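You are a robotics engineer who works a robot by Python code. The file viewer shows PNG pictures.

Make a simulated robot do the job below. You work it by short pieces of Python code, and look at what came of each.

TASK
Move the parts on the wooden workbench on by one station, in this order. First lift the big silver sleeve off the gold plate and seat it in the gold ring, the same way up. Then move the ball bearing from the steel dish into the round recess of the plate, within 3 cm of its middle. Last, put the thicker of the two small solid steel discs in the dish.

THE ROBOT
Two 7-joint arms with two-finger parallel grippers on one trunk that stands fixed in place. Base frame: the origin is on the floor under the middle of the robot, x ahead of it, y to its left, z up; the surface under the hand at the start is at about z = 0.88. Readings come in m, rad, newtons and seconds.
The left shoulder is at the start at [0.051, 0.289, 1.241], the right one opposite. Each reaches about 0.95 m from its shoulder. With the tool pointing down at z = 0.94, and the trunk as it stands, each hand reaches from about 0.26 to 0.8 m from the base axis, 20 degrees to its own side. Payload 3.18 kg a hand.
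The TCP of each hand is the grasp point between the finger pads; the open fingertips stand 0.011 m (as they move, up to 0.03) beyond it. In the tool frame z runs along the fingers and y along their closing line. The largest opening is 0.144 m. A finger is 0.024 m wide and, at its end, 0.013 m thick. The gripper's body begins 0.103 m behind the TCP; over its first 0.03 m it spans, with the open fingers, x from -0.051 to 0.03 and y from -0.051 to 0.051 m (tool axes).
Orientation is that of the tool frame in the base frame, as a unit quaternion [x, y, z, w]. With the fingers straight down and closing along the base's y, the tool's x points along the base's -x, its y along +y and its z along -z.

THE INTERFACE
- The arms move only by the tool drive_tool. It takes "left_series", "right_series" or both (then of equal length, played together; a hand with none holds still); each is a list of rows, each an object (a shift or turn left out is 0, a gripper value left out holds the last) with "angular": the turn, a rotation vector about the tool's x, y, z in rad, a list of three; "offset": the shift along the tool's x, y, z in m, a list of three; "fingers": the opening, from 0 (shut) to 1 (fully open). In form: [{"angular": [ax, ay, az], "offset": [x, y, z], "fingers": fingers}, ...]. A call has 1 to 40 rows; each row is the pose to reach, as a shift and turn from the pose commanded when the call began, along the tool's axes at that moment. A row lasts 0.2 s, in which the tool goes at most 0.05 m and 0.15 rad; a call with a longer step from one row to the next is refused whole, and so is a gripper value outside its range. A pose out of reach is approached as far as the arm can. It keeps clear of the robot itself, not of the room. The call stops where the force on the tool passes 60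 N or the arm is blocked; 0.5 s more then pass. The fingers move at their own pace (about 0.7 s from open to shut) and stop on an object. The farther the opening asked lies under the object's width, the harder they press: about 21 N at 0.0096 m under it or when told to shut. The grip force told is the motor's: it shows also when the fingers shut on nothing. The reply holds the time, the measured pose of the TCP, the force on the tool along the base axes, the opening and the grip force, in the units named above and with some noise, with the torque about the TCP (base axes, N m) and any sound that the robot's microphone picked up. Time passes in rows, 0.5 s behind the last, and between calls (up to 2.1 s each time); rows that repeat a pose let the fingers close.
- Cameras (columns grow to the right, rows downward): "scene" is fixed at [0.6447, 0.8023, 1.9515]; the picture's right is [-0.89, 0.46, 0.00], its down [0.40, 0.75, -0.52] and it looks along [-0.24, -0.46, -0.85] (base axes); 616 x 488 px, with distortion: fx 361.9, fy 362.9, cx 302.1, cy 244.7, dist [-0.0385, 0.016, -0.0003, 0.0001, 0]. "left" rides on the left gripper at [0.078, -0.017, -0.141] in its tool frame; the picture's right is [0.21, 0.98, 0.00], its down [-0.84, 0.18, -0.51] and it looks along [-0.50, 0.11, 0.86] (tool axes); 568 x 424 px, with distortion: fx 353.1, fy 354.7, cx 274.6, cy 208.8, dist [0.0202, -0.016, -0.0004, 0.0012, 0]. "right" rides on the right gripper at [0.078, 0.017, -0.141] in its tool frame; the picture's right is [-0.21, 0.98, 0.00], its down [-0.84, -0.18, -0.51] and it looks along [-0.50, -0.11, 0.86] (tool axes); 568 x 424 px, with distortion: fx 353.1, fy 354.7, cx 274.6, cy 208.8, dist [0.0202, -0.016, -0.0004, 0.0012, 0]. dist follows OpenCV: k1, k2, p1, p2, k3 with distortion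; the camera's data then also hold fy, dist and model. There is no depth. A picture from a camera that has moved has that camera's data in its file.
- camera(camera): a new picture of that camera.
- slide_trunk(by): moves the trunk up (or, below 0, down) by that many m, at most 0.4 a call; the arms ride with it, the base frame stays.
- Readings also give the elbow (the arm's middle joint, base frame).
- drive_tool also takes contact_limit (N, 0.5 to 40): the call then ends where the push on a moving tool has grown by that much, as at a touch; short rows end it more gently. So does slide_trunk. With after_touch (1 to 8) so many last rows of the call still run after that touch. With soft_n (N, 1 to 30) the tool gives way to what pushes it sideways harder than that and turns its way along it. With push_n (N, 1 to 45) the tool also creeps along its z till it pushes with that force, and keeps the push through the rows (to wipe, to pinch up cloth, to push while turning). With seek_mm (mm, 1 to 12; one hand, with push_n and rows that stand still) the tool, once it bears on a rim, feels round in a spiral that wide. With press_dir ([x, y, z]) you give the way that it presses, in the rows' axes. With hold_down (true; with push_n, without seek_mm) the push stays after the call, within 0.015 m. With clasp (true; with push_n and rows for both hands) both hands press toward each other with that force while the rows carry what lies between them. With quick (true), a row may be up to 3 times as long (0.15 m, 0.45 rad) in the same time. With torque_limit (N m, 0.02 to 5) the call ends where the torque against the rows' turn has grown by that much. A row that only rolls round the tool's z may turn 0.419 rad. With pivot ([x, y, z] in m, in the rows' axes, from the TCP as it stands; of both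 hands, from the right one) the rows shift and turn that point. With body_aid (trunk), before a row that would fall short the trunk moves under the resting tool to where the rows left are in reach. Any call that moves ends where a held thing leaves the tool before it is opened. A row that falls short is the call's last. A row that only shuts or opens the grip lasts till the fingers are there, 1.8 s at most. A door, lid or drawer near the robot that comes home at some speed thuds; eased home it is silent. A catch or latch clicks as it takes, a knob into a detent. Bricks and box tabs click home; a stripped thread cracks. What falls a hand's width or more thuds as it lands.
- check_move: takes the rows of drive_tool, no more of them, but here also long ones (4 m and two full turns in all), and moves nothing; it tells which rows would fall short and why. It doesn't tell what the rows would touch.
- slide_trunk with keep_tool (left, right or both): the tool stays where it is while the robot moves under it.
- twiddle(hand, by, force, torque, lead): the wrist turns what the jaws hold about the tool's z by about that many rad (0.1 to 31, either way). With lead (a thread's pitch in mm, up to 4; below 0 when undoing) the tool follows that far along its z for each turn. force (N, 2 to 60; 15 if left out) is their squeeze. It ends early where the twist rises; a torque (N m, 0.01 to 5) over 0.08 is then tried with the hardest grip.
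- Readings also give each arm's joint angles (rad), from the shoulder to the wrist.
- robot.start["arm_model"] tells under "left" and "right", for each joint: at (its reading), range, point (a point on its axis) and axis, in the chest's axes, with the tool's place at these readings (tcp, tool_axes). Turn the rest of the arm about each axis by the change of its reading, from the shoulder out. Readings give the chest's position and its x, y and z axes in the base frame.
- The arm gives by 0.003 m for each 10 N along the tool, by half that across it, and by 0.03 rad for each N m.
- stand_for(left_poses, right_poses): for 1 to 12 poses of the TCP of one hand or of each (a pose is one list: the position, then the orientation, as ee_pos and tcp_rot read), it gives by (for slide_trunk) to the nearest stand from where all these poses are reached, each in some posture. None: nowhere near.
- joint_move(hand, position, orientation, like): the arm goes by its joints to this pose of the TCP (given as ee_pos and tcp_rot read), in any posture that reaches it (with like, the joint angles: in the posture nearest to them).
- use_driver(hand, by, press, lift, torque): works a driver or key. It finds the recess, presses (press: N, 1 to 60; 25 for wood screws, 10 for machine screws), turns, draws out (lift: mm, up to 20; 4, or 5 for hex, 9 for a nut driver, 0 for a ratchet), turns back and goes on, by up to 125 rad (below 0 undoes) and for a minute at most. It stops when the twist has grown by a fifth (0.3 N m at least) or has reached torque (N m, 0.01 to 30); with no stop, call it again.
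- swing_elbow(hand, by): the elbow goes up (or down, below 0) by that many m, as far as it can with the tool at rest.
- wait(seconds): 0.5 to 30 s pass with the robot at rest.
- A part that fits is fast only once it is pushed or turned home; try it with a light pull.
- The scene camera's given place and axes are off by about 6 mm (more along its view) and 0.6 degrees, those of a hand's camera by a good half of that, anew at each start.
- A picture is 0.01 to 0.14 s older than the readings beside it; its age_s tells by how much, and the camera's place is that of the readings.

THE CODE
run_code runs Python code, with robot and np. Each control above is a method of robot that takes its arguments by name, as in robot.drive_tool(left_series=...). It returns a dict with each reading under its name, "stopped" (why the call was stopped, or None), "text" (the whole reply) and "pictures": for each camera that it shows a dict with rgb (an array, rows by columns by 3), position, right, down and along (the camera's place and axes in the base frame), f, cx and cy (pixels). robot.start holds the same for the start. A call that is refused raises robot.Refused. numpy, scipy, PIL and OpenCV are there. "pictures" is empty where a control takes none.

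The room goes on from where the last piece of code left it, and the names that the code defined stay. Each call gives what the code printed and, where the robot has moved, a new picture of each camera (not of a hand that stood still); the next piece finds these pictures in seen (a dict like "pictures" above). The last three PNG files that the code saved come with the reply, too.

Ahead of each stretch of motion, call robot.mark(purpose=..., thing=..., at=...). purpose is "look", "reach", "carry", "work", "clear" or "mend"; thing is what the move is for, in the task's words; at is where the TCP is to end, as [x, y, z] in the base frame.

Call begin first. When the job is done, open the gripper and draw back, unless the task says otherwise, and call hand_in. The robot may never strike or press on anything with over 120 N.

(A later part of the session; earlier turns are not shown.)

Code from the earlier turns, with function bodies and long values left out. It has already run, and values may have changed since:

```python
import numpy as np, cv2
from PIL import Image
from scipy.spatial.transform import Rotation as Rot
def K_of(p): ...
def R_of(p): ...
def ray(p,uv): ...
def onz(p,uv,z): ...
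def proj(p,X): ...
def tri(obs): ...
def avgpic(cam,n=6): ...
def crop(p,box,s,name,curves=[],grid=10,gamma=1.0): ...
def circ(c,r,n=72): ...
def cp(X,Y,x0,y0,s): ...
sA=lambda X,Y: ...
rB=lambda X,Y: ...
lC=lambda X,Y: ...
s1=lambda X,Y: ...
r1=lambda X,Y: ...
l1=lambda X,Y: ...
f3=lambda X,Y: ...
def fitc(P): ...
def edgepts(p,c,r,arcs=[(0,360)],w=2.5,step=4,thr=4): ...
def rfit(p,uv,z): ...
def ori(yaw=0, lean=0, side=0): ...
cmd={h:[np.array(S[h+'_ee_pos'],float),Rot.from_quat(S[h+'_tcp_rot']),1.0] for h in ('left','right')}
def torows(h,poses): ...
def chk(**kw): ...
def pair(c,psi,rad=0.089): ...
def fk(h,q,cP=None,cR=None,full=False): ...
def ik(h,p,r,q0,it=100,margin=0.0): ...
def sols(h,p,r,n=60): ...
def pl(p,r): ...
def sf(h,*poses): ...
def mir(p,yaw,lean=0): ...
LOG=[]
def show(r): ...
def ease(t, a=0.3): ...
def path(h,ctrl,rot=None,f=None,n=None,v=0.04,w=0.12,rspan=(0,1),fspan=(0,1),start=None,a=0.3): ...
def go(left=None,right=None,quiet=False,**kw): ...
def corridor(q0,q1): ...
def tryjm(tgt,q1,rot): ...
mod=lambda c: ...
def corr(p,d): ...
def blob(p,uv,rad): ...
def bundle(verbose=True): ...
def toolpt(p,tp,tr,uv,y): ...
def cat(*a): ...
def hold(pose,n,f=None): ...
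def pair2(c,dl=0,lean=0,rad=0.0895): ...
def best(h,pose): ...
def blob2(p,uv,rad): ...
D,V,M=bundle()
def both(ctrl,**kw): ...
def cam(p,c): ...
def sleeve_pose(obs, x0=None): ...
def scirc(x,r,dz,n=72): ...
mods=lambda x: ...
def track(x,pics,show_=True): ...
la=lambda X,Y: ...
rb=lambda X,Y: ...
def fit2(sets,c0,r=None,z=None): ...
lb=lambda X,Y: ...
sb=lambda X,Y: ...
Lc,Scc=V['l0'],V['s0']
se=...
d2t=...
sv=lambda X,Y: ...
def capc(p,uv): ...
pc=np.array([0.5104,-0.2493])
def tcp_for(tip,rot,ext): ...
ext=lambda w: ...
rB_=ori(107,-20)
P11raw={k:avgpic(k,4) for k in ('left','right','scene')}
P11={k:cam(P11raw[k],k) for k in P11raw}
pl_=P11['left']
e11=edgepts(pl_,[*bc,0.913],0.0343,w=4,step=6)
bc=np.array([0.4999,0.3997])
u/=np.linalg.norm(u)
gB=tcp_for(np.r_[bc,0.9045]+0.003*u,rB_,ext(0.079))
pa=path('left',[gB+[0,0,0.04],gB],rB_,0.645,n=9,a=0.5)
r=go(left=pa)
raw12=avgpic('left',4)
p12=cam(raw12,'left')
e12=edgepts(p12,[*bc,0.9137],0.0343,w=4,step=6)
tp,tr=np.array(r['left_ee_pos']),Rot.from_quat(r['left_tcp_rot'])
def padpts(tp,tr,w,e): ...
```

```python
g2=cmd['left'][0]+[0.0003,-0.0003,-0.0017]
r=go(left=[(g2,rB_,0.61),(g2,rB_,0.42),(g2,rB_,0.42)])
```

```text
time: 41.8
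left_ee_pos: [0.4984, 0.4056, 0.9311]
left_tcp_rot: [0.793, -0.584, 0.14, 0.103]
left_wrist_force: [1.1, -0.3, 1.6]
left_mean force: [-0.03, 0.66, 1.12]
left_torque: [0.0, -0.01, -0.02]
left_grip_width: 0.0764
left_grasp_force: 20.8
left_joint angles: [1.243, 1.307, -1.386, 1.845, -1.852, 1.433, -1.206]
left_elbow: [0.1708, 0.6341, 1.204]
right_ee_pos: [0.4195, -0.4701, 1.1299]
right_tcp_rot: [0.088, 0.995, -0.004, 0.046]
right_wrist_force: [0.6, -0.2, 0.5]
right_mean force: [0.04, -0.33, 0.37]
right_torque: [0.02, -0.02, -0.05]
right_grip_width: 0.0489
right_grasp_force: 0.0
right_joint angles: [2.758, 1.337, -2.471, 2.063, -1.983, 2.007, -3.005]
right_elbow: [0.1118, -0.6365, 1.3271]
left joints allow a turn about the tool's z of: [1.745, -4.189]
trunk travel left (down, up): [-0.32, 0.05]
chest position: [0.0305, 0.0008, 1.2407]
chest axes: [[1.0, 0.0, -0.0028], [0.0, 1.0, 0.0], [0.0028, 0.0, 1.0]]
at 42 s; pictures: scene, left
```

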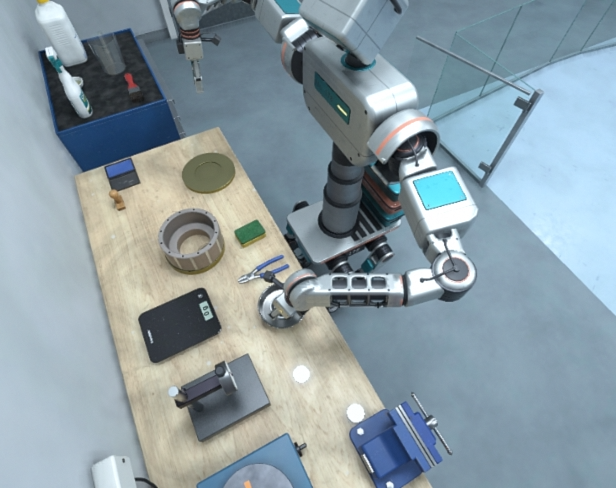

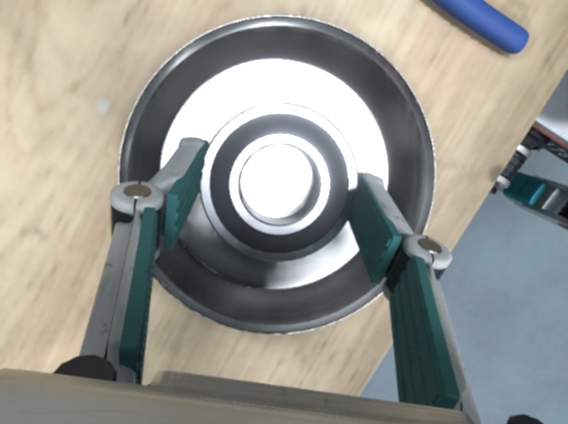

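```python
gMeas=np.array(r['left_ee_pos']); gCmd=cmd['left'][0].copy()
dB=np.r_[pc-[0.5003,0.3995],0]
pEnd=gCmd+dB+[0,0,-0.008]
lift=path('left',[gCmd+[0,0,0.05]],n=5)
carry=path('left',[gCmd+[-0.03,-0.1,0.08],[0.455,0.05,1.01],pEnd+[-0.01,0.05,0.065],pEnd+[0,0,0.016]],start=lift[-1],v=0.04,a=0.3)
c=chk(left=lift+carry+[(pEnd+[0,0,-0.006],rB_,0.42)]); print(len(carry))
robot.mark(purpose='carry',thing='ball bearing',at=[float(v) for v in pEnd])
r=go(left=lift)
```

```text
every row is in reach
22
time: 43.4
left_ee_pos: [0.499, 0.4055, 0.978]
left_tcp_rot: [0.792, -0.586, 0.139, 0.104]
left_wrist_force: [-0.6, 0.8, -4.5]
left_torque: [0.0, 0.03, 0.02]
left_grip_width: 0.0764
left_grasp_force: 20.7
left_joint angles: [1.319, 1.318, -1.346, 1.864, -1.857, 1.564, -1.227]
left_elbow: [0.1713, 0.6316, 1.2189]
right_ee_pos: [0.4198, -0.4699, 1.1299]
right_tcp_rot: [0.088, 0.995, -0.004, 0.046]
right_wrist_force: [0.1, 0.9, 0.0]
right_torque: [0.03, 0.01, -0.04]
right_grip_width: 0.0489
right_grasp_force: 0.1
right_joint angles: [2.758, 1.337, -2.471, 2.063, -1.983, 2.009, -3.005]
right_elbow: [0.1118, -0.6365, 1.3271]
left joints allow a turn about the tool's z of: [1.745, -4.189]
trunk travel left (down, up): [-0.32, 0.05]
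chest position: [0.0307, 0.001, 1.2406]
chest axes: [[1.0, 0.0, -0.0031], [0.0, 1.0, -0.0001], [0.0031, 0.0001, 1.0]]
at 43 s; pictures: scene, left
```

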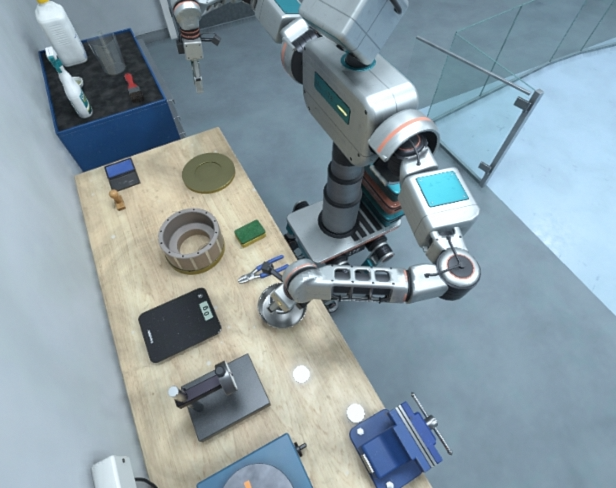

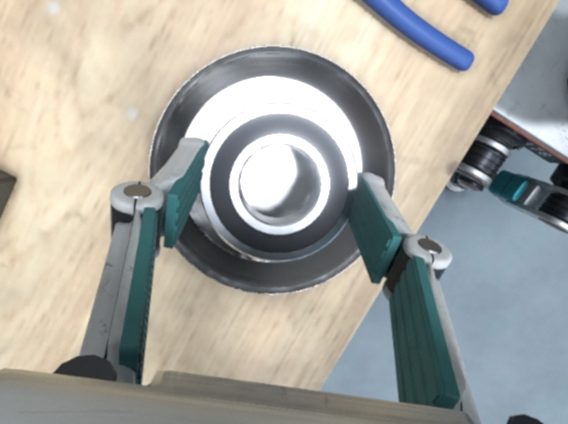

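```python
p13=cam(seen['left'],'left'); dz=r['left_ee_pos'][2]-gMeas[2]
crop(p13,(190,90,370,275),6,'a.png',[circ([0.501,0.3995,0.915+dz],0.0198),circ([0.501,0.3995,0.897+dz],0.0198),circ([0.501,0.3995,0.887+dz],0.0198)])
carry=path('left',[gCmd+[-0.02,-0.06,0.085],[0.455,0.05,1.02],pEnd+[-0.01,0.05,0.075],pEnd+[0,0,0.03]],v=0.04,a=0.3)
c=chk(left=carry)
if 'every row' in c['text']: r=go(left=carry)
```

```text
every row is in reach
time: 48.6
left_ee_pos: [0.5066, -0.2432, 0.9511]
left_tcp_rot: [0.792, -0.586, 0.139, 0.103]
left_wrist_force: [0.1, -0.6, -4.4]
left_torque: [0.01, 0.02, 0.01]
left_grip_width: 0.0764
left_grasp_force: 21.0
left_joint angles: [1.436, -0.265, -1.548, 1.124, -2.171, 1.443, -0.291]
left_elbow: [0.3937, 0.1598, 1.1915]
right_ee_pos: [0.4197, -0.4703, 1.1298]
right_tcp_rot: [0.088, 0.995, -0.004, 0.046]
right_wrist_force: [0.0, 0.3, 0.3]
right_torque: [-0.02, 0.01, 0.01]
right_grip_width: 0.0489
right_grasp_force: 0.0
right_joint angles: [2.759, 1.337, -2.47, 2.061, -1.981, 2.012, -3.009]
right_elbow: [0.1122, -0.6388, 1.3244]
left joints allow a turn about the tool's z of: [2.793, 0.0]
trunk travel left (down, up): [-0.32, 0.05]
chest position: [0.0303, -0.0004, 1.2382]
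chest axes: [[1.0, 0.0, -0.0035], [0.0, 1.0, 0.0002], [0.0035, -0.0002, 1.0]]
at 49 s; pictures: scene, left, a.png
```

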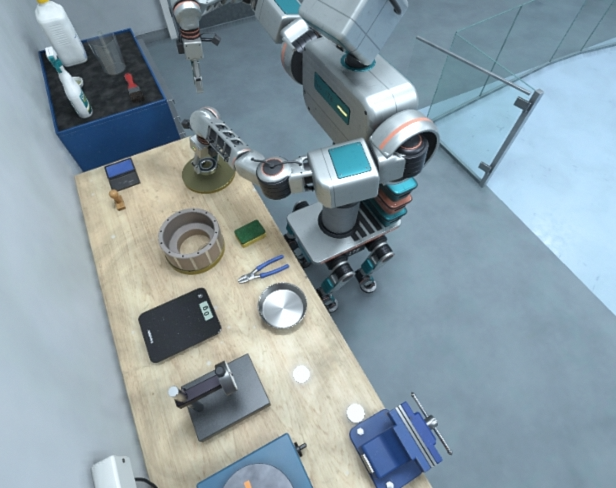

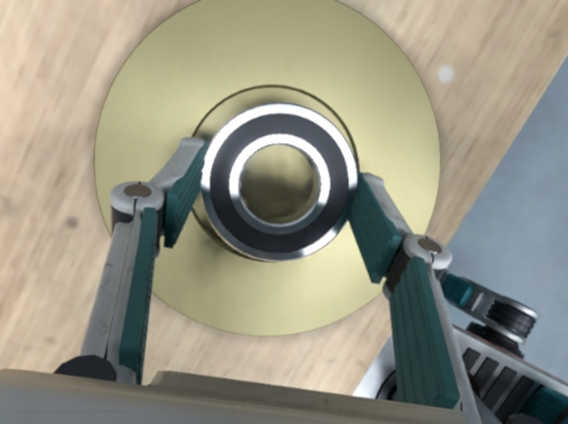

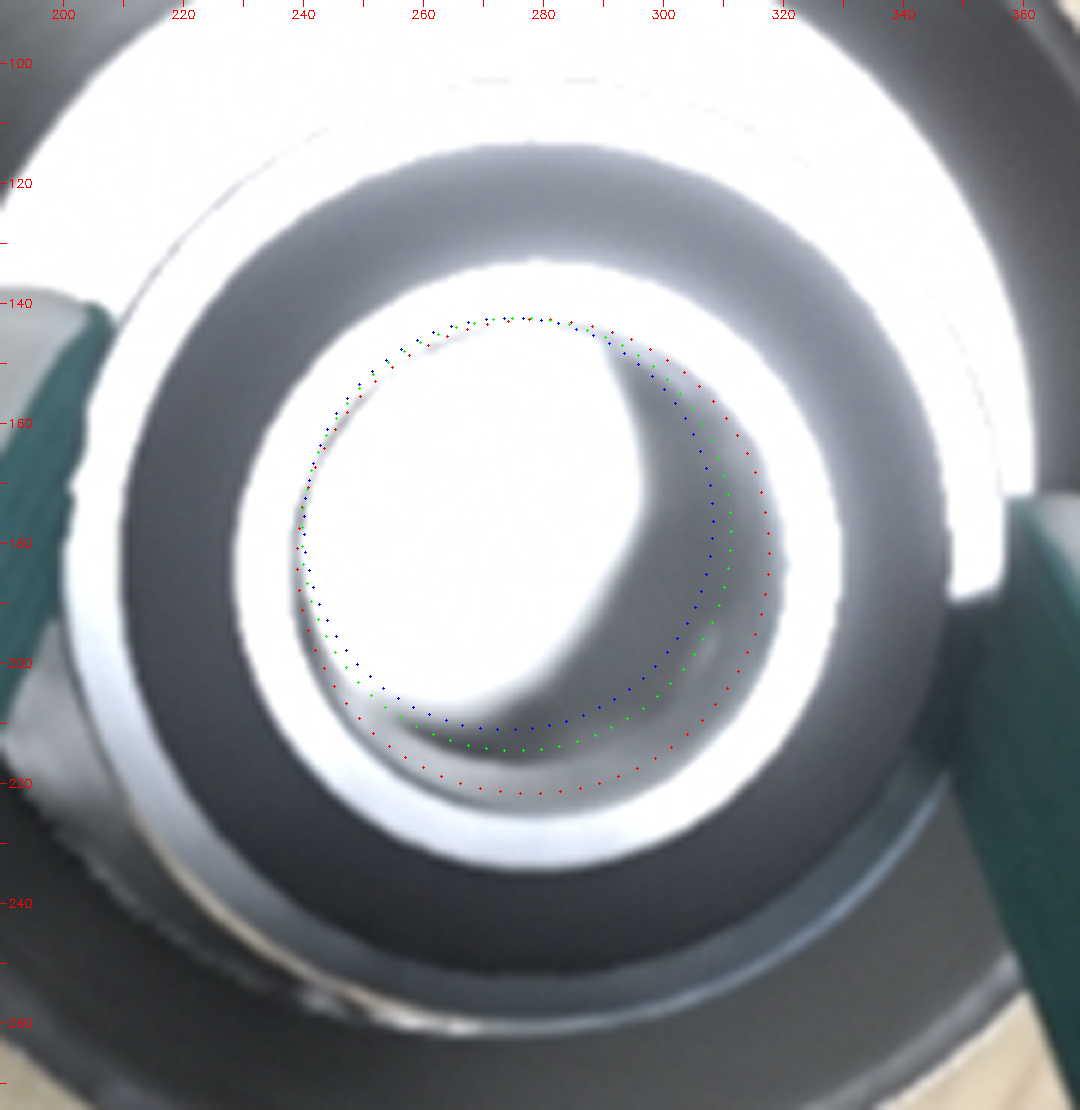

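```python
p14=cam(seen['left'],'left'); dd=np.array(r['left_ee_pos'])-gMeas
b0=np.array([0.5003,0.3995,0.915])+dd
fb=fit2([(p14,edgepts(p14,b0,0.0344,w=4,step=6))],[*b0,0.0344],r=0.0344); print('bearing',fb)
fp=fit2([(p14,edgepts(p14,[*pc,0.894],0.105,w=5,step=5))],[*pc,0.894,0.105],z=0.894); print('plate',fp)
dxy2=fp[0][:2]-fb[0][:2]; print(dxy2)
p0=cmd['left'][0]
zs=[0.003,0.008,0.013,0.018,0.021,0.0235,0.0255,0.0275,0.0295,0.0315,0.0335]
rows=[(p0+np.r_[dxy2*min(1,(i+1)/3),-z],rB_,0.42) for i,z in enumerate(zs)]
c=chk(left=rows)
if 'every row' in c['text'] and np.linalg.norm(dxy2)<0.006:
    robot.mark(purpose='carry',thing='ball bearing',at=[float(v) for v in p0+np.r_[dxy2,-0.026]])
    r=go(left=rows,contact_limit=4)
```

```text
bearing (array([ 0.5078, -0.2503,  0.936 ,  0.0344]), np.float64(6.371792371799925e-05))
plate (array([ 0.5083, -0.2501,  0.894 ,  0.1048]), np.float64(0.00020994589342784864))
[0.0005 0.0003]
every row is in reach
STOPPED: stopped in row 9 (left hand): the force on the tool changed by as much as was asked; the commanded pose now lies on the row's line, as far along as the tool got
time: 51.0
left_ee_pos: [0.5087, -0.2428, 0.9268]
left_tcp_rot: [0.791, -0.586, 0.14, 0.105]
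left_wrist_force: [-0.8, 0.3, -2.9]
left_torque: [-0.01, -0.04, 0.03]
left_grip_width: 0.0764
left_grasp_force: 20.4
left_joint angles: [1.422, -0.265, -1.607, 1.108, -2.131, 1.37, -0.269]
left_elbow: [0.3914, 0.1619, 1.1907]
right_ee_pos: [0.4196, -0.4701, 1.1298]
right_tcp_rot: [0.088, 0.995, -0.004, 0.046]
right_wrist_force: [0.1, -0.8, 0.1]
right_torque: [0.03, 0.01, -0.02]
right_grip_width: 0.0489
right_grasp_force: 0.1
right_joint angles: [2.756, 1.339, -2.471, 2.063, -1.983, 2.007, -3.005]
right_elbow: [0.1109, -0.6379, 1.3276]
left joints allow a turn about the tool's z of: [2.793, -0.175]
trunk travel left (down, up): [-0.32, 0.05]
chest position: [0.0307, 0.0004, 1.2403]
chest axes: [[1.0, 0.0, -0.0029], [0.0, 1.0, 0.0001], [0.0029, -0.0001, 1.0]]
stopped in row 9 (left hand): the force on the tool changed by as much as was asked; the commanded pose now lies on the row's line, as far along as the tool got
at 51 s; pictures: scene, left
```

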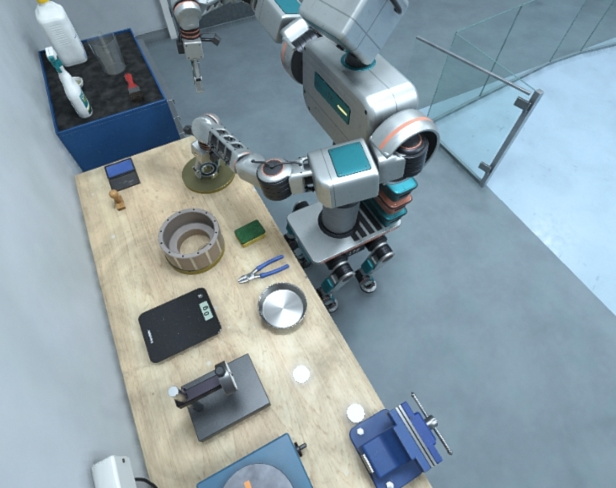

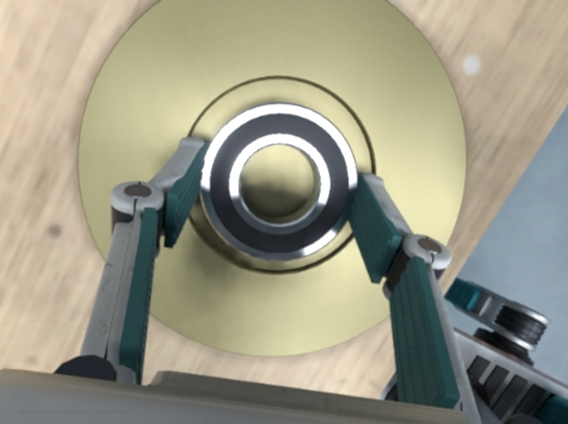

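```python
cmd['left']=[np.array([rows[-1][0][0],rows[-1][0][1],r['left_ee_pos'][2]]),rB_,0.42]
robot.mark(purpose='clear',thing='ball bearing',at=[float(v) for v in cmd['left'][0]+[0,0,0.05]])
r=go(left=[(cmd['left'][0],rB_,0.68)],quiet=True); print(r['left_ee_pos'],cmd['left'][0],r['left_grip_width'],r['left_wrist_force'])
dc=np.array([0.4577,0.7600]); rD=ori(90,8); gD=tcp_for([*dc,0.8865],rD,ext(0.048))
p0=cmd['left'][0]
pa=path('left',[p0+[0,0.005,0.07],[0.45,-0.05,1.03],[0.45,0.35,1.04],gD+[0,-0.04,0.12],gD+[0,0,0.065]],rD,0.5,rspan=(0.2,0.9),fspan=(0.2,0.6),v=0.046,a=0.25)
for q in pa[:8]: print(q[0])
c=chk(left=pa+[(gD,rD,0.5),(gD+[0,-0.01,0.06],rD,0.3),([0.5,0.396,0.99],rD,0.3),([0.5,0.396,0.925],rD,0.3)]); print(len(pa))
if 'every row' in c['text'] and r['left_grip_width']>0.09:
    robot.mark(purpose='reach',thing='thicker steel disc',at=[float(v) for v in gD])
    r=go(left=pa); print(cmd['left'][0])
```

```text
[0.5087, -0.2429, 0.9269] [ 0.509  -0.2432  0.9268] 0.0981 [-0.7, 0.2, 0.3]
[ 0.5089 -0.2428  0.9316]
[ 0.5084 -0.24    0.9456]
[ 0.5059 -0.2307  0.9665]
[ 0.4998 -0.21    0.9882]
[ 0.4902 -0.1784  1.0046]
[ 0.4782 -0.1398  1.0141]
[ 0.4679 -0.0973  1.0202]
[ 0.4608 -0.0533  1.0247]
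every row is in reach
29
time: 58.0
left_ee_pos: [0.4572, 0.757, 0.9808]
left_tcp_rot: [-0.704, 0.707, 0.05, 0.047]
left_wrist_force: [0.3, 0.4, 0.4]
left_torque: [-0.01, 0.01, 0.0]
left_grip_width: 0.0719
left_grasp_force: 0.1
left_joint angles: [1.775, 1.431, -1.848, 1.3, -2.224, 1.796, -2.262]
left_elbow: [0.1303, 0.6451, 1.2488]
right_ee_pos: [0.4195, -0.4701, 1.13]
right_tcp_rot: [0.088, 0.995, -0.004, 0.046]
right_wrist_force: [0.4, 0.0, 0.1]
right_torque: [-0.03, -0.01, 0.03]
right_grip_width: 0.0489
right_grasp_force: 0.1
right_joint angles: [2.754, 1.34, -2.471, 2.065, -1.984, 2.004, -3.004]
right_elbow: [0.1109, -0.6379, 1.3276]
left joints allow a turn about the tool's z of: [0.698, -5.236]
trunk travel left (down, up): [-0.32, 0.05]
chest position: [0.0305, 0.0004, 1.2424]
chest axes: [[1.0, 0.0, -0.0023], [0.0, 1.0, 0.0], [0.0023, 0.0, 1.0]]
[0.4577 0.7559 0.9806]
at 58 s; pictures: scene, left
```

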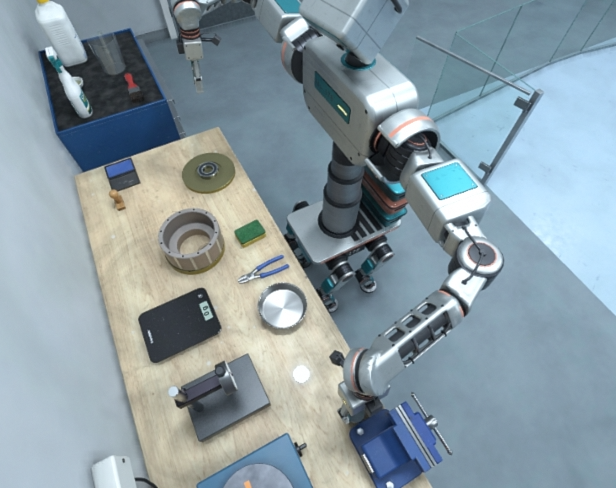

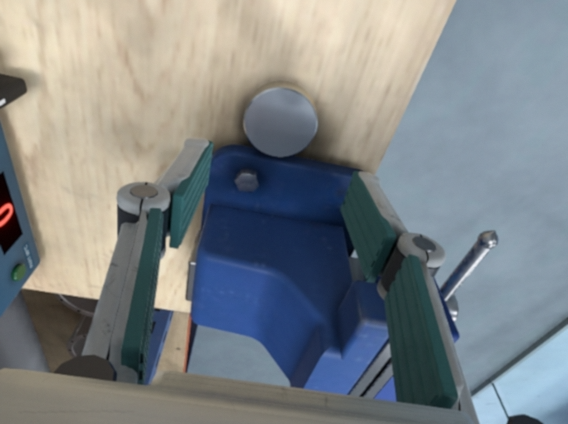

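```python
p15=cam(avgpic('left',4),'left')
e15=edgepts(p15,[*dc,0.8965],0.0238,w=4,step=6)
print(fit2([(p15,e15)],[*dc,0.8965,0.0238],z=0.8965), fit2([(p15,e15)]+d2t*4,[*dc,0.8965,0.0238]))
crop(p15,(170,70,510,410),3,'a.png',[circ([*dc,0.8965],0.0238),circ([*dc,0.881],0.0238)],gamma=0.6)
crop(p15,(230,75,330,170),10,'b.png',[circ([*dc,0.8965],0.0238),circ([*dc,0.881],0.0238)],gamma=0.8)
```

```text
(array([0.4588, 0.7577, 0.8965, 0.0235]), np.float64(0.0001334075317929867)) (array([0.4587, 0.7575, 0.8971, 0.0234]), np.float64(0.00027730871200543593))
at 58 s; pictures: a.png, b.png
```

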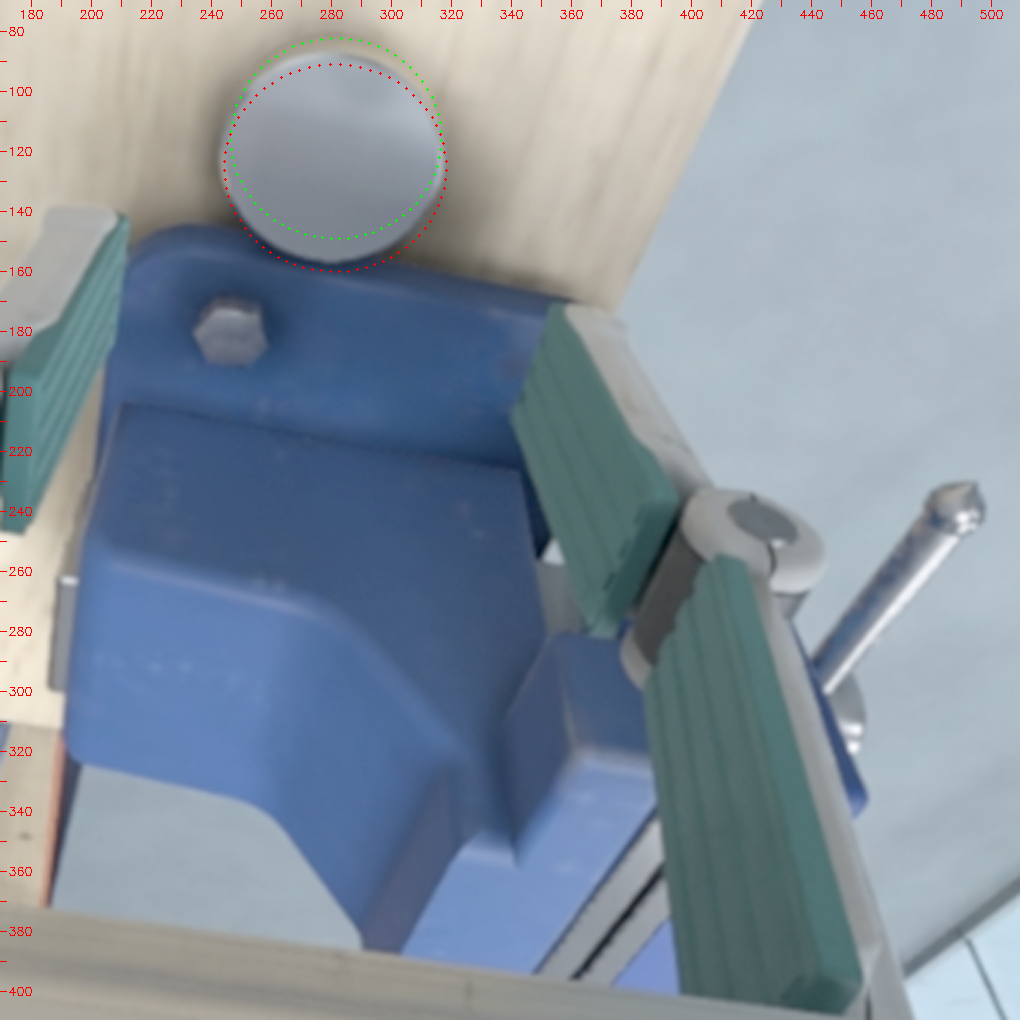

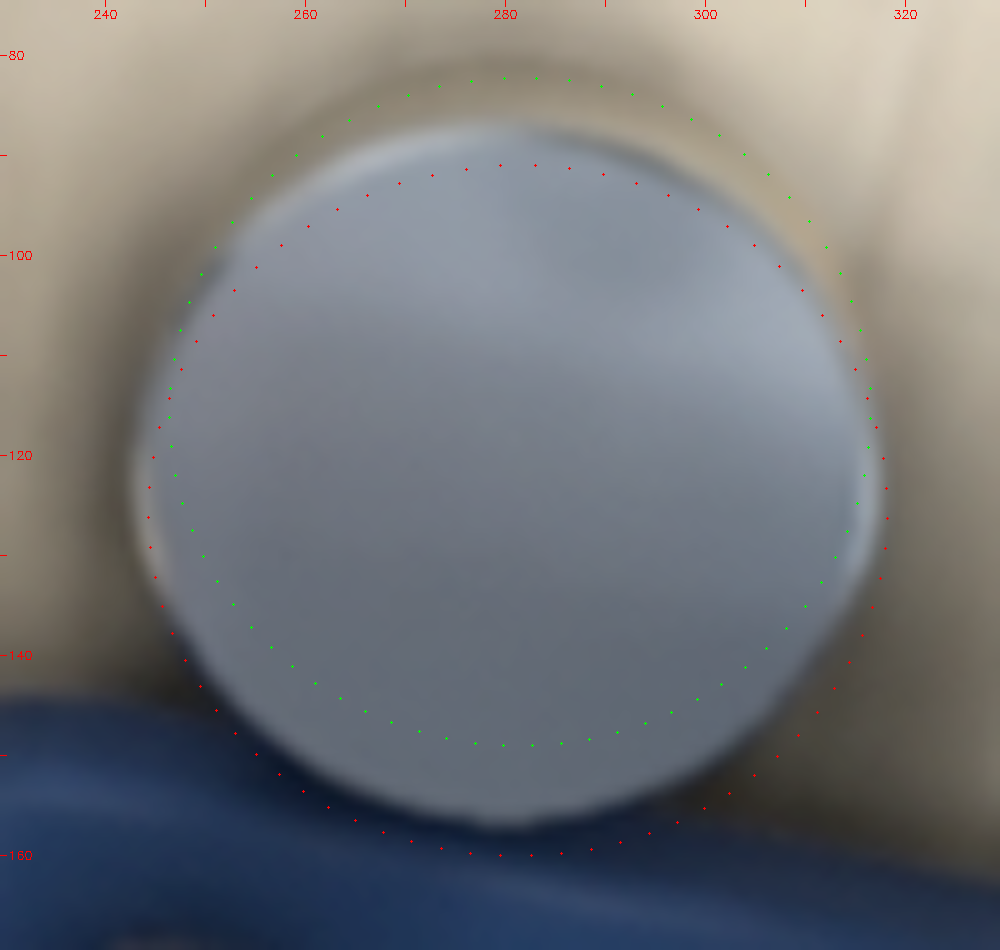

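```python
J,e=tri([(p15,cp(575,762,170,70,3)),(Scc,sv(728,398))]); print('jaw corner',J,e)
dc=np.array([0.4587,0.7575]); gD=tcp_for([dc[0],dc[1],0.8858],rD,ext(0.048))
cmd['left'][0]=(cmd['left'][0]+np.array(r['left_ee_pos']))/2
print('body corner',gD+rD.apply([-0.051,0.051,-0.103]))
if J[2]<1.015 and J[1]>0.79:
    robot.mark(purpose='reach',thing='thicker steel disc',at=[float(v) for v in gD])
    pa=path('left',[gD+[0,0,0.035],gD],rD,0.46,n=8,a=0.5)
    r=go(left=pa,quiet=True); print(gD,r['left_ee_pos'],r['left_wrist_force'],r['stopped'])
    if r['stopped'] is None and np.linalg.norm(r['left_wrist_force'])<4:
        err=np.clip(gD-np.array(r['left_ee_pos']),-0.002,0.002)
        r=go(left=[(gD+err,rD,0.2)]*3)
```

```text
jaw corner [0.406  0.8005 1.0062] [array([3.1, 0.5]), array([-0.4,  0.5])]
body corner [0.4077 0.7896 1.024 ]
[0.4587 0.7534 0.9149] [0.4591, 0.7536, 0.9157] [1.2, -0.3, -0.7] None
time: 61.1
left_ee_pos: [0.4588, 0.7529, 0.9142]
left_tcp_rot: [-0.705, 0.706, 0.046, 0.049]
left_wrist_force: [0.6, 0.1, -0.1]
left_mean force: [0.29, -0.29, -0.21]
left_torque: [0.01, -0.01, 0.01]
left_grip_width: 0.0289
left_grasp_force: 0.1
left_joint angles: [1.62, 1.414, -1.859, 1.286, -2.1, 1.574, -2.142]
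left_elbow: [0.1366, 0.6421, 1.2378]
right_ee_pos: [0.4196, -0.4701, 1.1299]
right_tcp_rot: [0.088, 0.995, -0.004, 0.046]
right_wrist_force: [-0.2, -0.2, 0.5]
right_mean force: [-0.26, -0.18, 0.03]
right_torque: [-0.02, 0.0, -0.02]
right_grip_width: 0.0489
right_grasp_force: 0.0
right_joint angles: [2.754, 1.339, -2.471, 2.065, -1.984, 2.004, -3.004]
right_elbow: [0.1129, -0.6383, 1.3281]
left joints allow a turn about the tool's z of: [0.873, -5.061]
trunk travel left (down, up): [-0.321, 0.048]
chest position: [0.0305, 0.0004, 1.2424]
chest axes: [[1.0, 0.0, -0.0024], [0.0, 1.0, 0.0], [0.0024, 0.0, 1.0]]
at 61 s; pictures: scene, left
```

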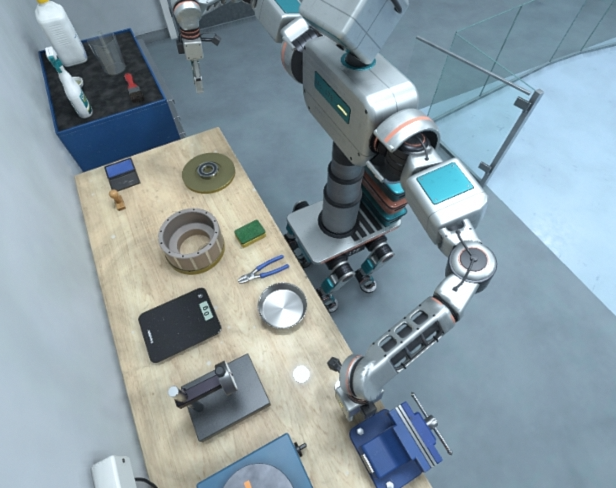

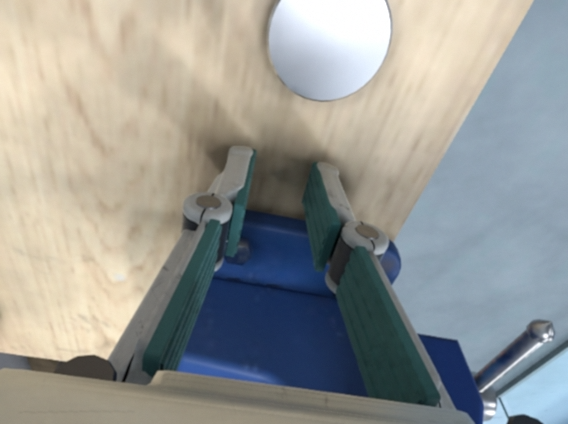

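```python
print([list(l['pictures']) for l in LOG[-3:]]); print(LOG[-2]['text'])
p16=cam(avgpic('left',4),'left')
c0=onz(p16,(330,40),0.8965); print(c0)
e16=edgepts(p16,c0,0.0236,w=6,step=6); f16=fit2([(p16,e16)],[*c0,0.0236],z=0.8965); print(f16,fit2([(p16,e16)],[*c0,0.0236],r=0.0235))
tp,tr=np.array(r['left_ee_pos']),Rot.from_quat(r['left_tcp_rot'])
crop(p16,(170,0,430,300),4,'a.png',[circ([*dc,0.8965],0.0235),circ([*dc,0.881],0.0235),padpts(tp,tr,0.0289,ext(0.029)),circ(f16[0][:3],f16[0][3])])
if LOG[-2]['pictures'].get('left') is not None:
    crop(cam(LOG[-2]['pictures']['left'],'left'),(130,0,440,300),3,'b.png',[circ([*dc,0.8965],0.0235)])
```

```text
[[], [], []]
time: 59.9
left_ee_pos: [0.4591, 0.7536, 0.9157]
left_tcp_rot: [-0.704, 0.706, 0.051, 0.047]
left_wrist_force: [1.2, -0.3, -0.7]
left_torque: [-0.02, 0.01, 0.0]
left_grip_width: 0.068
left_grasp_force: 0.0
left_joint angles: [1.623, 1.407, -1.862, 1.283, -2.107, 1.587, -2.143]
left_elbow: [0.1379, 0.6427, 1.2391]
right_ee_pos: [0.4195, -0.4701, 1.1299]
right_tcp_rot: [0.088, 0.995, -0.004, 0.046]
right_wrist_force: [-0.6, -0.5, 0.6]
right_torque: [-0.02, 0.01, -0.02]
right_grip_width: 0.0489
right_grasp_force: 0.0
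right_joint angles: [2.754, 1.34, -2.471, 2.065, -1.984, 2.004, -3.004]
right_elbow: [0.1109, -0.6379, 1.3276]
left joints allow a turn about the tool's z of: [0.873, -5.061]
trunk travel left (down, up): [-0.321, 0.048]
chest position: [0.0305, 0.0004, 1.2424]
chest axes: [[1.0, 0.0, -0.0023], [0.0, 1.0, 0.0], [0.0023, 0.0, 1.0]]
[0.453  0.6883 0.8965]
(array([0.4536, 0.6887, 0.8965, 0.0229]), np.float64(5.785693280216386e-05)) (array([0.4531, 0.6894, 0.8929, 0.0236]), np.float64(5.863788881392204e-05))
at 61 s; pictures: a.png
```

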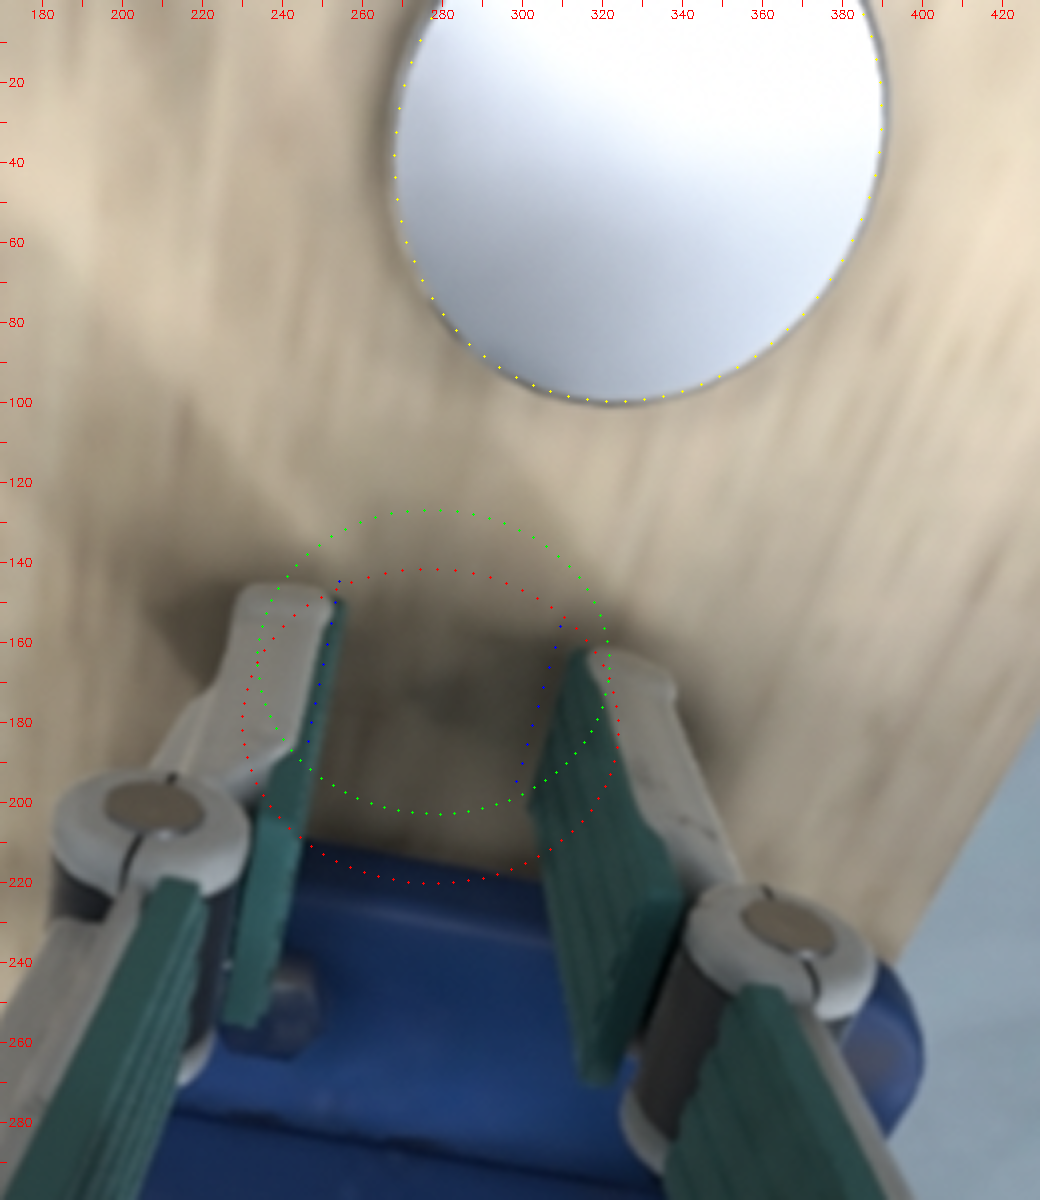

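```python
def ortho(p,box,z,res=0.0004):
    xs=np.arange(box[0],box[1],res); ys=np.arange(box[2],box[3],res); X,Y=np.meshgrid(xs,ys)
    uv=proj(p,np.c_[X.ravel(),Y.ravel(),np.full(X.size,z)]).astype(np.float32)
    g=cv2.remap(p['rgb'].astype(np.float32).mean(2),uv[:,0].reshape(X.shape),uv[:,1].reshape(X.shape),cv2.INTER_LINEAR)
    return cv2.GaussianBlur(g,(0,0),1.5)-cv2.GaussianBlur(g,(0,0),8)
for box in ((0.53,0.58,0.70,0.76),(0.485,0.53,0.695,0.735),(0.39,0.425,0.68,0.735)):
    zs=np.arange(0.868,0.894,0.001); sc_=[np.corrcoef(ortho(p15,box,z).ravel(),ortho(p16,box,z).ravel())[0,1] for z in zs]
    print(box,round(zs[np.argmax(sc_)],4),round(max(sc_),2))
# fingertips in the left camera, from their known spacing
for nm,p,w,a,b in (('now near',p16,0.0289,cp(346,600,170,0,4),cp(574,652,170,0,4)),('now far',p16,0.0289,cp(310,752,170,0,4),cp(528,800,170,0,4)),('p15 near',p15,0.0719,cp(130,218,170,70,3),cp(551,305,170,70,3))):
    yv=rD.apply([0,1,0]); da,db=ray(p,a)[0],ray(p,b)[0]; t=np.linalg.lstsq(np.c_[-da,db],w*yv,rcond=None)[0]
    print(nm,p['position']+t[0]*da,p['position']+t[1]*db)
s16=cam(avgpic('scene',4),'scene')
crop(s16,(310,350,390,430),12,'a.png',[circ([0.4534,0.689,0.895],0.0235)])
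crop(p16,(255,0,405,115),7,'b.png')
```

```text
(0.53, 0.58, 0.7, 0.76) 0.882 0.01
(0.485, 0.53, 0.695, 0.735) 0.892 0.15
(0.39, 0.425, 0.68, 0.735) 0.894 0.76
now near [0.4722 0.744  0.8906] [0.4433 0.7446 0.8909]
now far [0.473  0.7638 0.8952] [0.4441 0.7645 0.8957]
p15 near [0.4939 0.7482 0.9535] [0.422  0.7486 0.9538]
at 61 s; pictures: a.png, b.png
```

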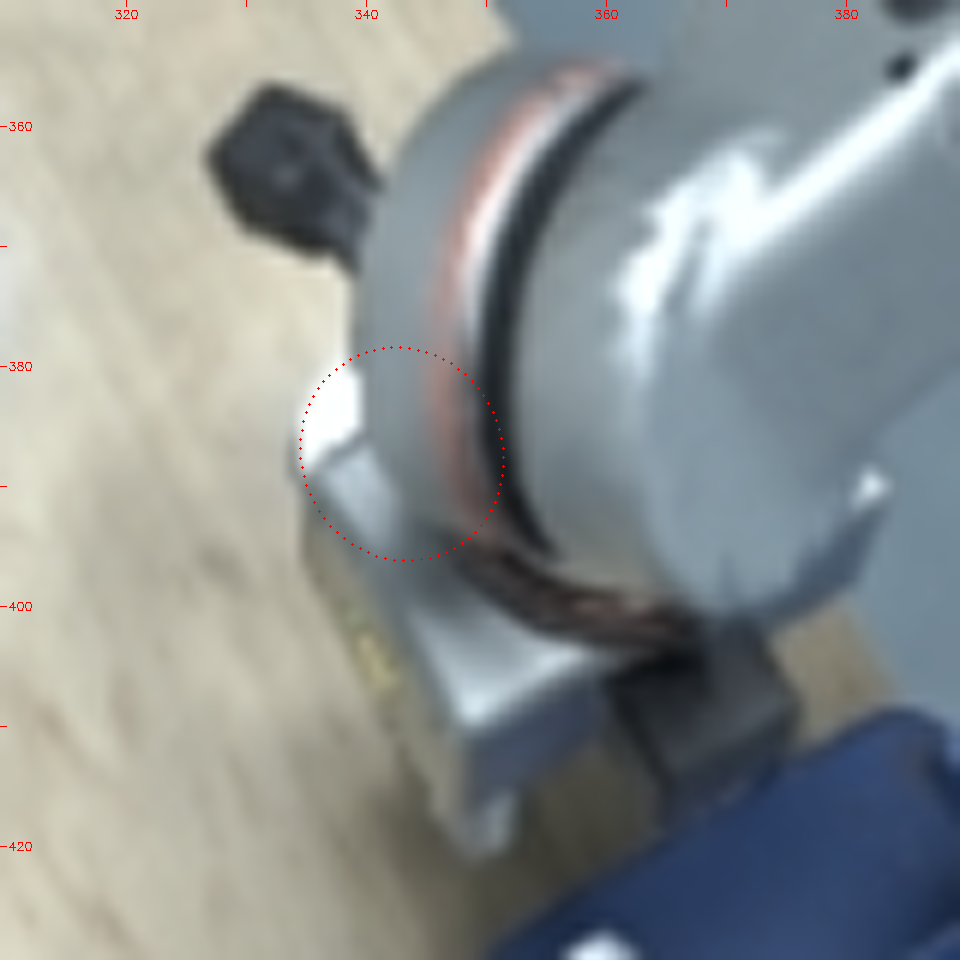

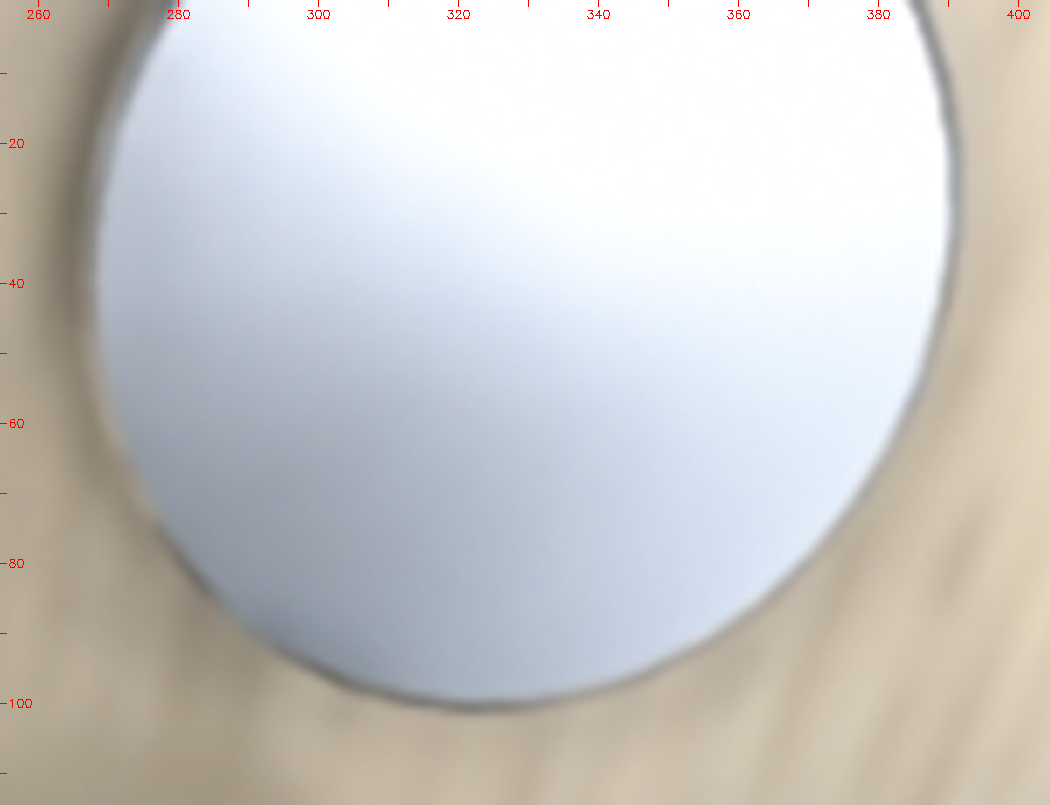

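```python
def orthoc(p,box,z,res=0.0004):
    xs=np.arange(box[0],box[1],res); ys=np.arange(box[2],box[3],res); X,Y=np.meshgrid(xs,ys)
    uv=proj(p,np.c_[X.ravel(),Y.ravel(),np.full(X.size,z)]).astype(np.float32)
    return cv2.remap(p['rgb'],uv[:,0].reshape(X.shape),uv[:,1].reshape(X.shape),cv2.INTER_CUBIC)
box=(0.36,0.66,0.66,0.92)
ims=[orthoc(p,box,0.881,0.0005) for p in (p15,p16,V['l1'],Scc)]
def enh(a):
    g=a.astype(np.float32); return np.clip(g+3*(cv2.GaussianBlur(g,(0,0),1.5)-cv2.GaussianBlur(g,(0,0),12)).clip(-12,12),0,255).astype(np.uint8)
ims=[enh(a) for a in ims]
for a in ims:
    a[::100,::4]=(255,0,0); a[::4,::100]=(255,0,0)
Image.fromarray(np.vstack([np.hstack(ims[:2]),np.hstack(ims[2:])])).save('a.png')
crop(V['l1'],(500,150,560,200),16,'b.png',[circ([0.4577,0.76,0.8965],0.0238),circ([0.4577,0.76,0.881],0.0238)])
```

```text
at 61 s; pictures: a.png, b.png
```

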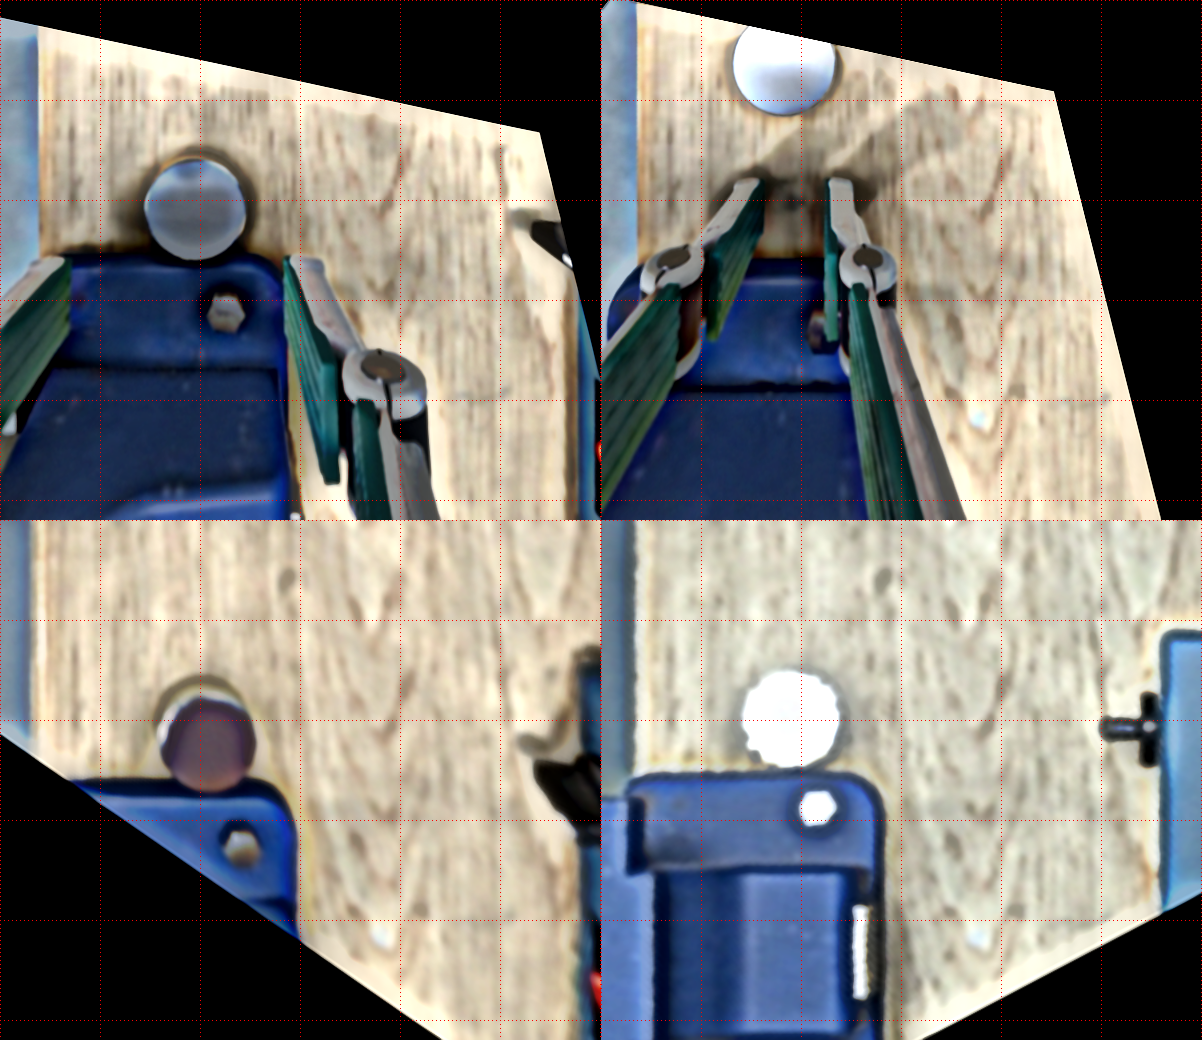

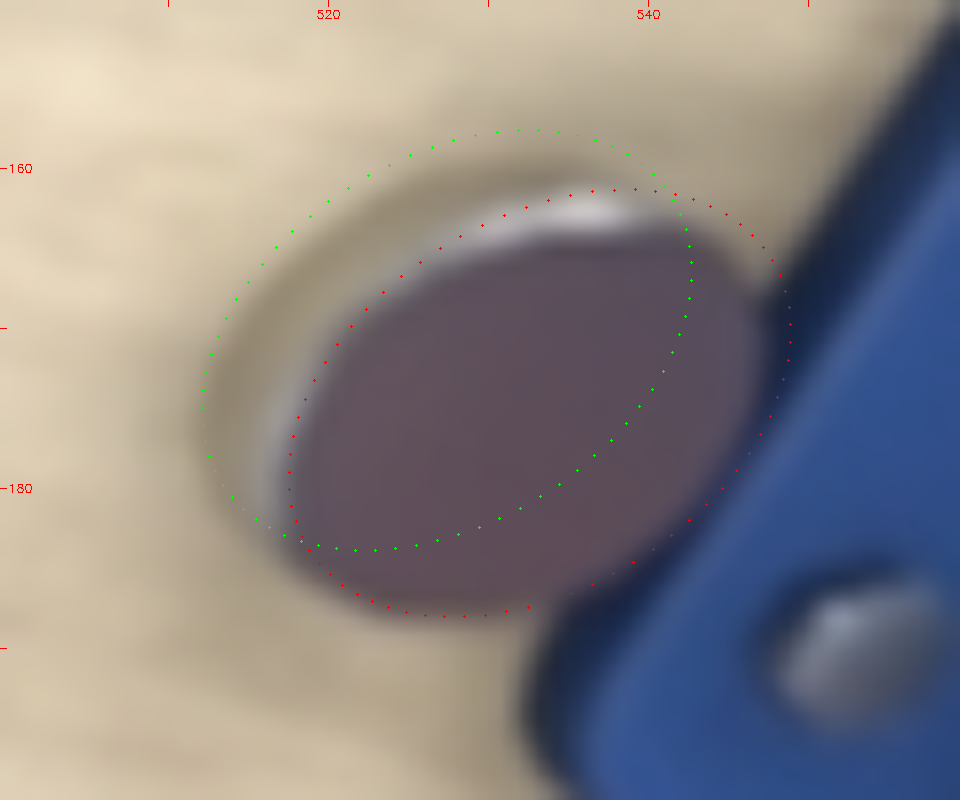

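```python
dc=np.array([0.4538,0.6885]); rD2=ori(90,0)
p0=cmd['left'][0]
robot.mark(purpose='mend',thing='thicker steel disc',at=[float(dc[0]),float(dc[1]),0.91])
pa=path('left',[p0+[0,-0.005,0.02],[*dc,0.945],[*dc,0.921]],rD2,0.5,n=9,fspan=(0,0.2),rspan=(0.25,1))
c=chk(left=pa+[([*dc,0.90],rD2,0.5)])
if 'every row' in c['text']: r=go(left=pa)
```

```text
every row is in reach
time: 63.3
left_ee_pos: [0.4542, 0.6884, 0.9212]
left_tcp_rot: [-0.706, 0.708, 0.001, 0.002]
left_wrist_force: [0.8, 0.3, 0.7]
left_torque: [-0.04, 0.0, 0.0]
left_grip_width: 0.0726
left_grasp_force: 0.1
left_joint angles: [1.616, 1.447, -1.817, 1.421, -2.03, 1.639, -2.094]
left_elbow: [0.125, 0.646, 1.2377]
right_ee_pos: [0.4195, -0.4701, 1.13]
right_tcp_rot: [0.088, 0.995, -0.004, 0.046]
right_wrist_force: [0.3, -0.3, -0.4]
right_torque: [0.02, 0.0, 0.02]
right_grip_width: 0.0489
right_grasp_force: 0.0
right_joint angles: [2.754, 1.339, -2.471, 2.065, -1.984, 2.004, -3.004]
right_elbow: [0.1129, -0.6383, 1.3281]
left joints allow a turn about the tool's z of: [0.873, -5.061]
trunk travel left (down, up): [-0.321, 0.048]
chest position: [0.0305, 0.0004, 1.2424]
chest axes: [[1.0, 0.0, -0.0023], [0.0, 1.0, 0.0], [0.0023, 0.0, 1.0]]
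at 63 s; pictures: scene, left
```

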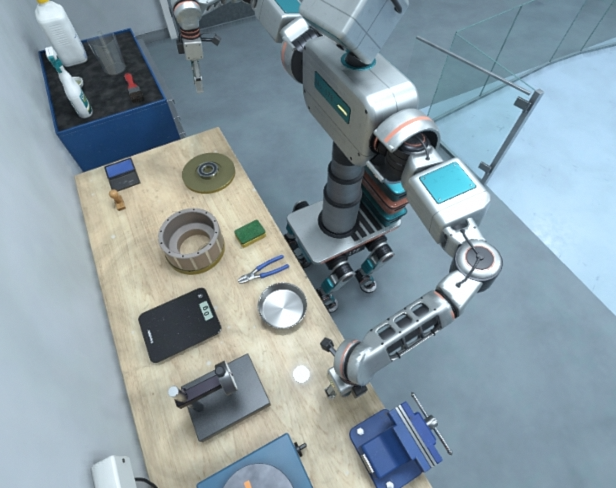

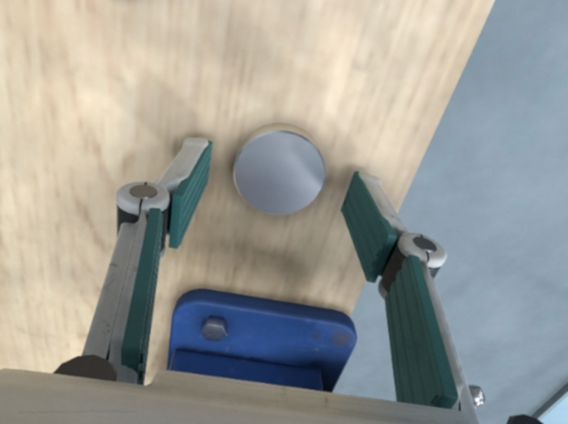

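```python
p17=cam(avgpic('left',4),'left')
e17=edgepts(p17,[*dc,0.894],0.0235,w=4,step=6)
print(fit2([(p17,e17),(p16,e16)],[*dc,0.894,0.0235]),fit2([(p17,e17)],[*dc,0.894,0.0235],z=0.894))
f17=fit2([(p17,e17),(p16,e16)],[*dc,0.894,0.0235])[0]
tp,tr=np.array(r['left_ee_pos']),Rot.from_quat(r['left_tcp_rot'])
crop(p17,(165,105,400,260),5,'a.png',[circ(f17[:3],f17[3]),circ([*f17[:2],0.881],f17[3]),padpts(tp,tr,0.0726,ext(0.0726))])
```

```text
(array([0.4535, 0.6895, 0.8907, 0.0244]), np.float64(0.0005077375729707449)) (array([0.455 , 0.688 , 0.894 , 0.0237]), np.float64(0.0001945605537162446))
at 63 s; pictures: a.png
```

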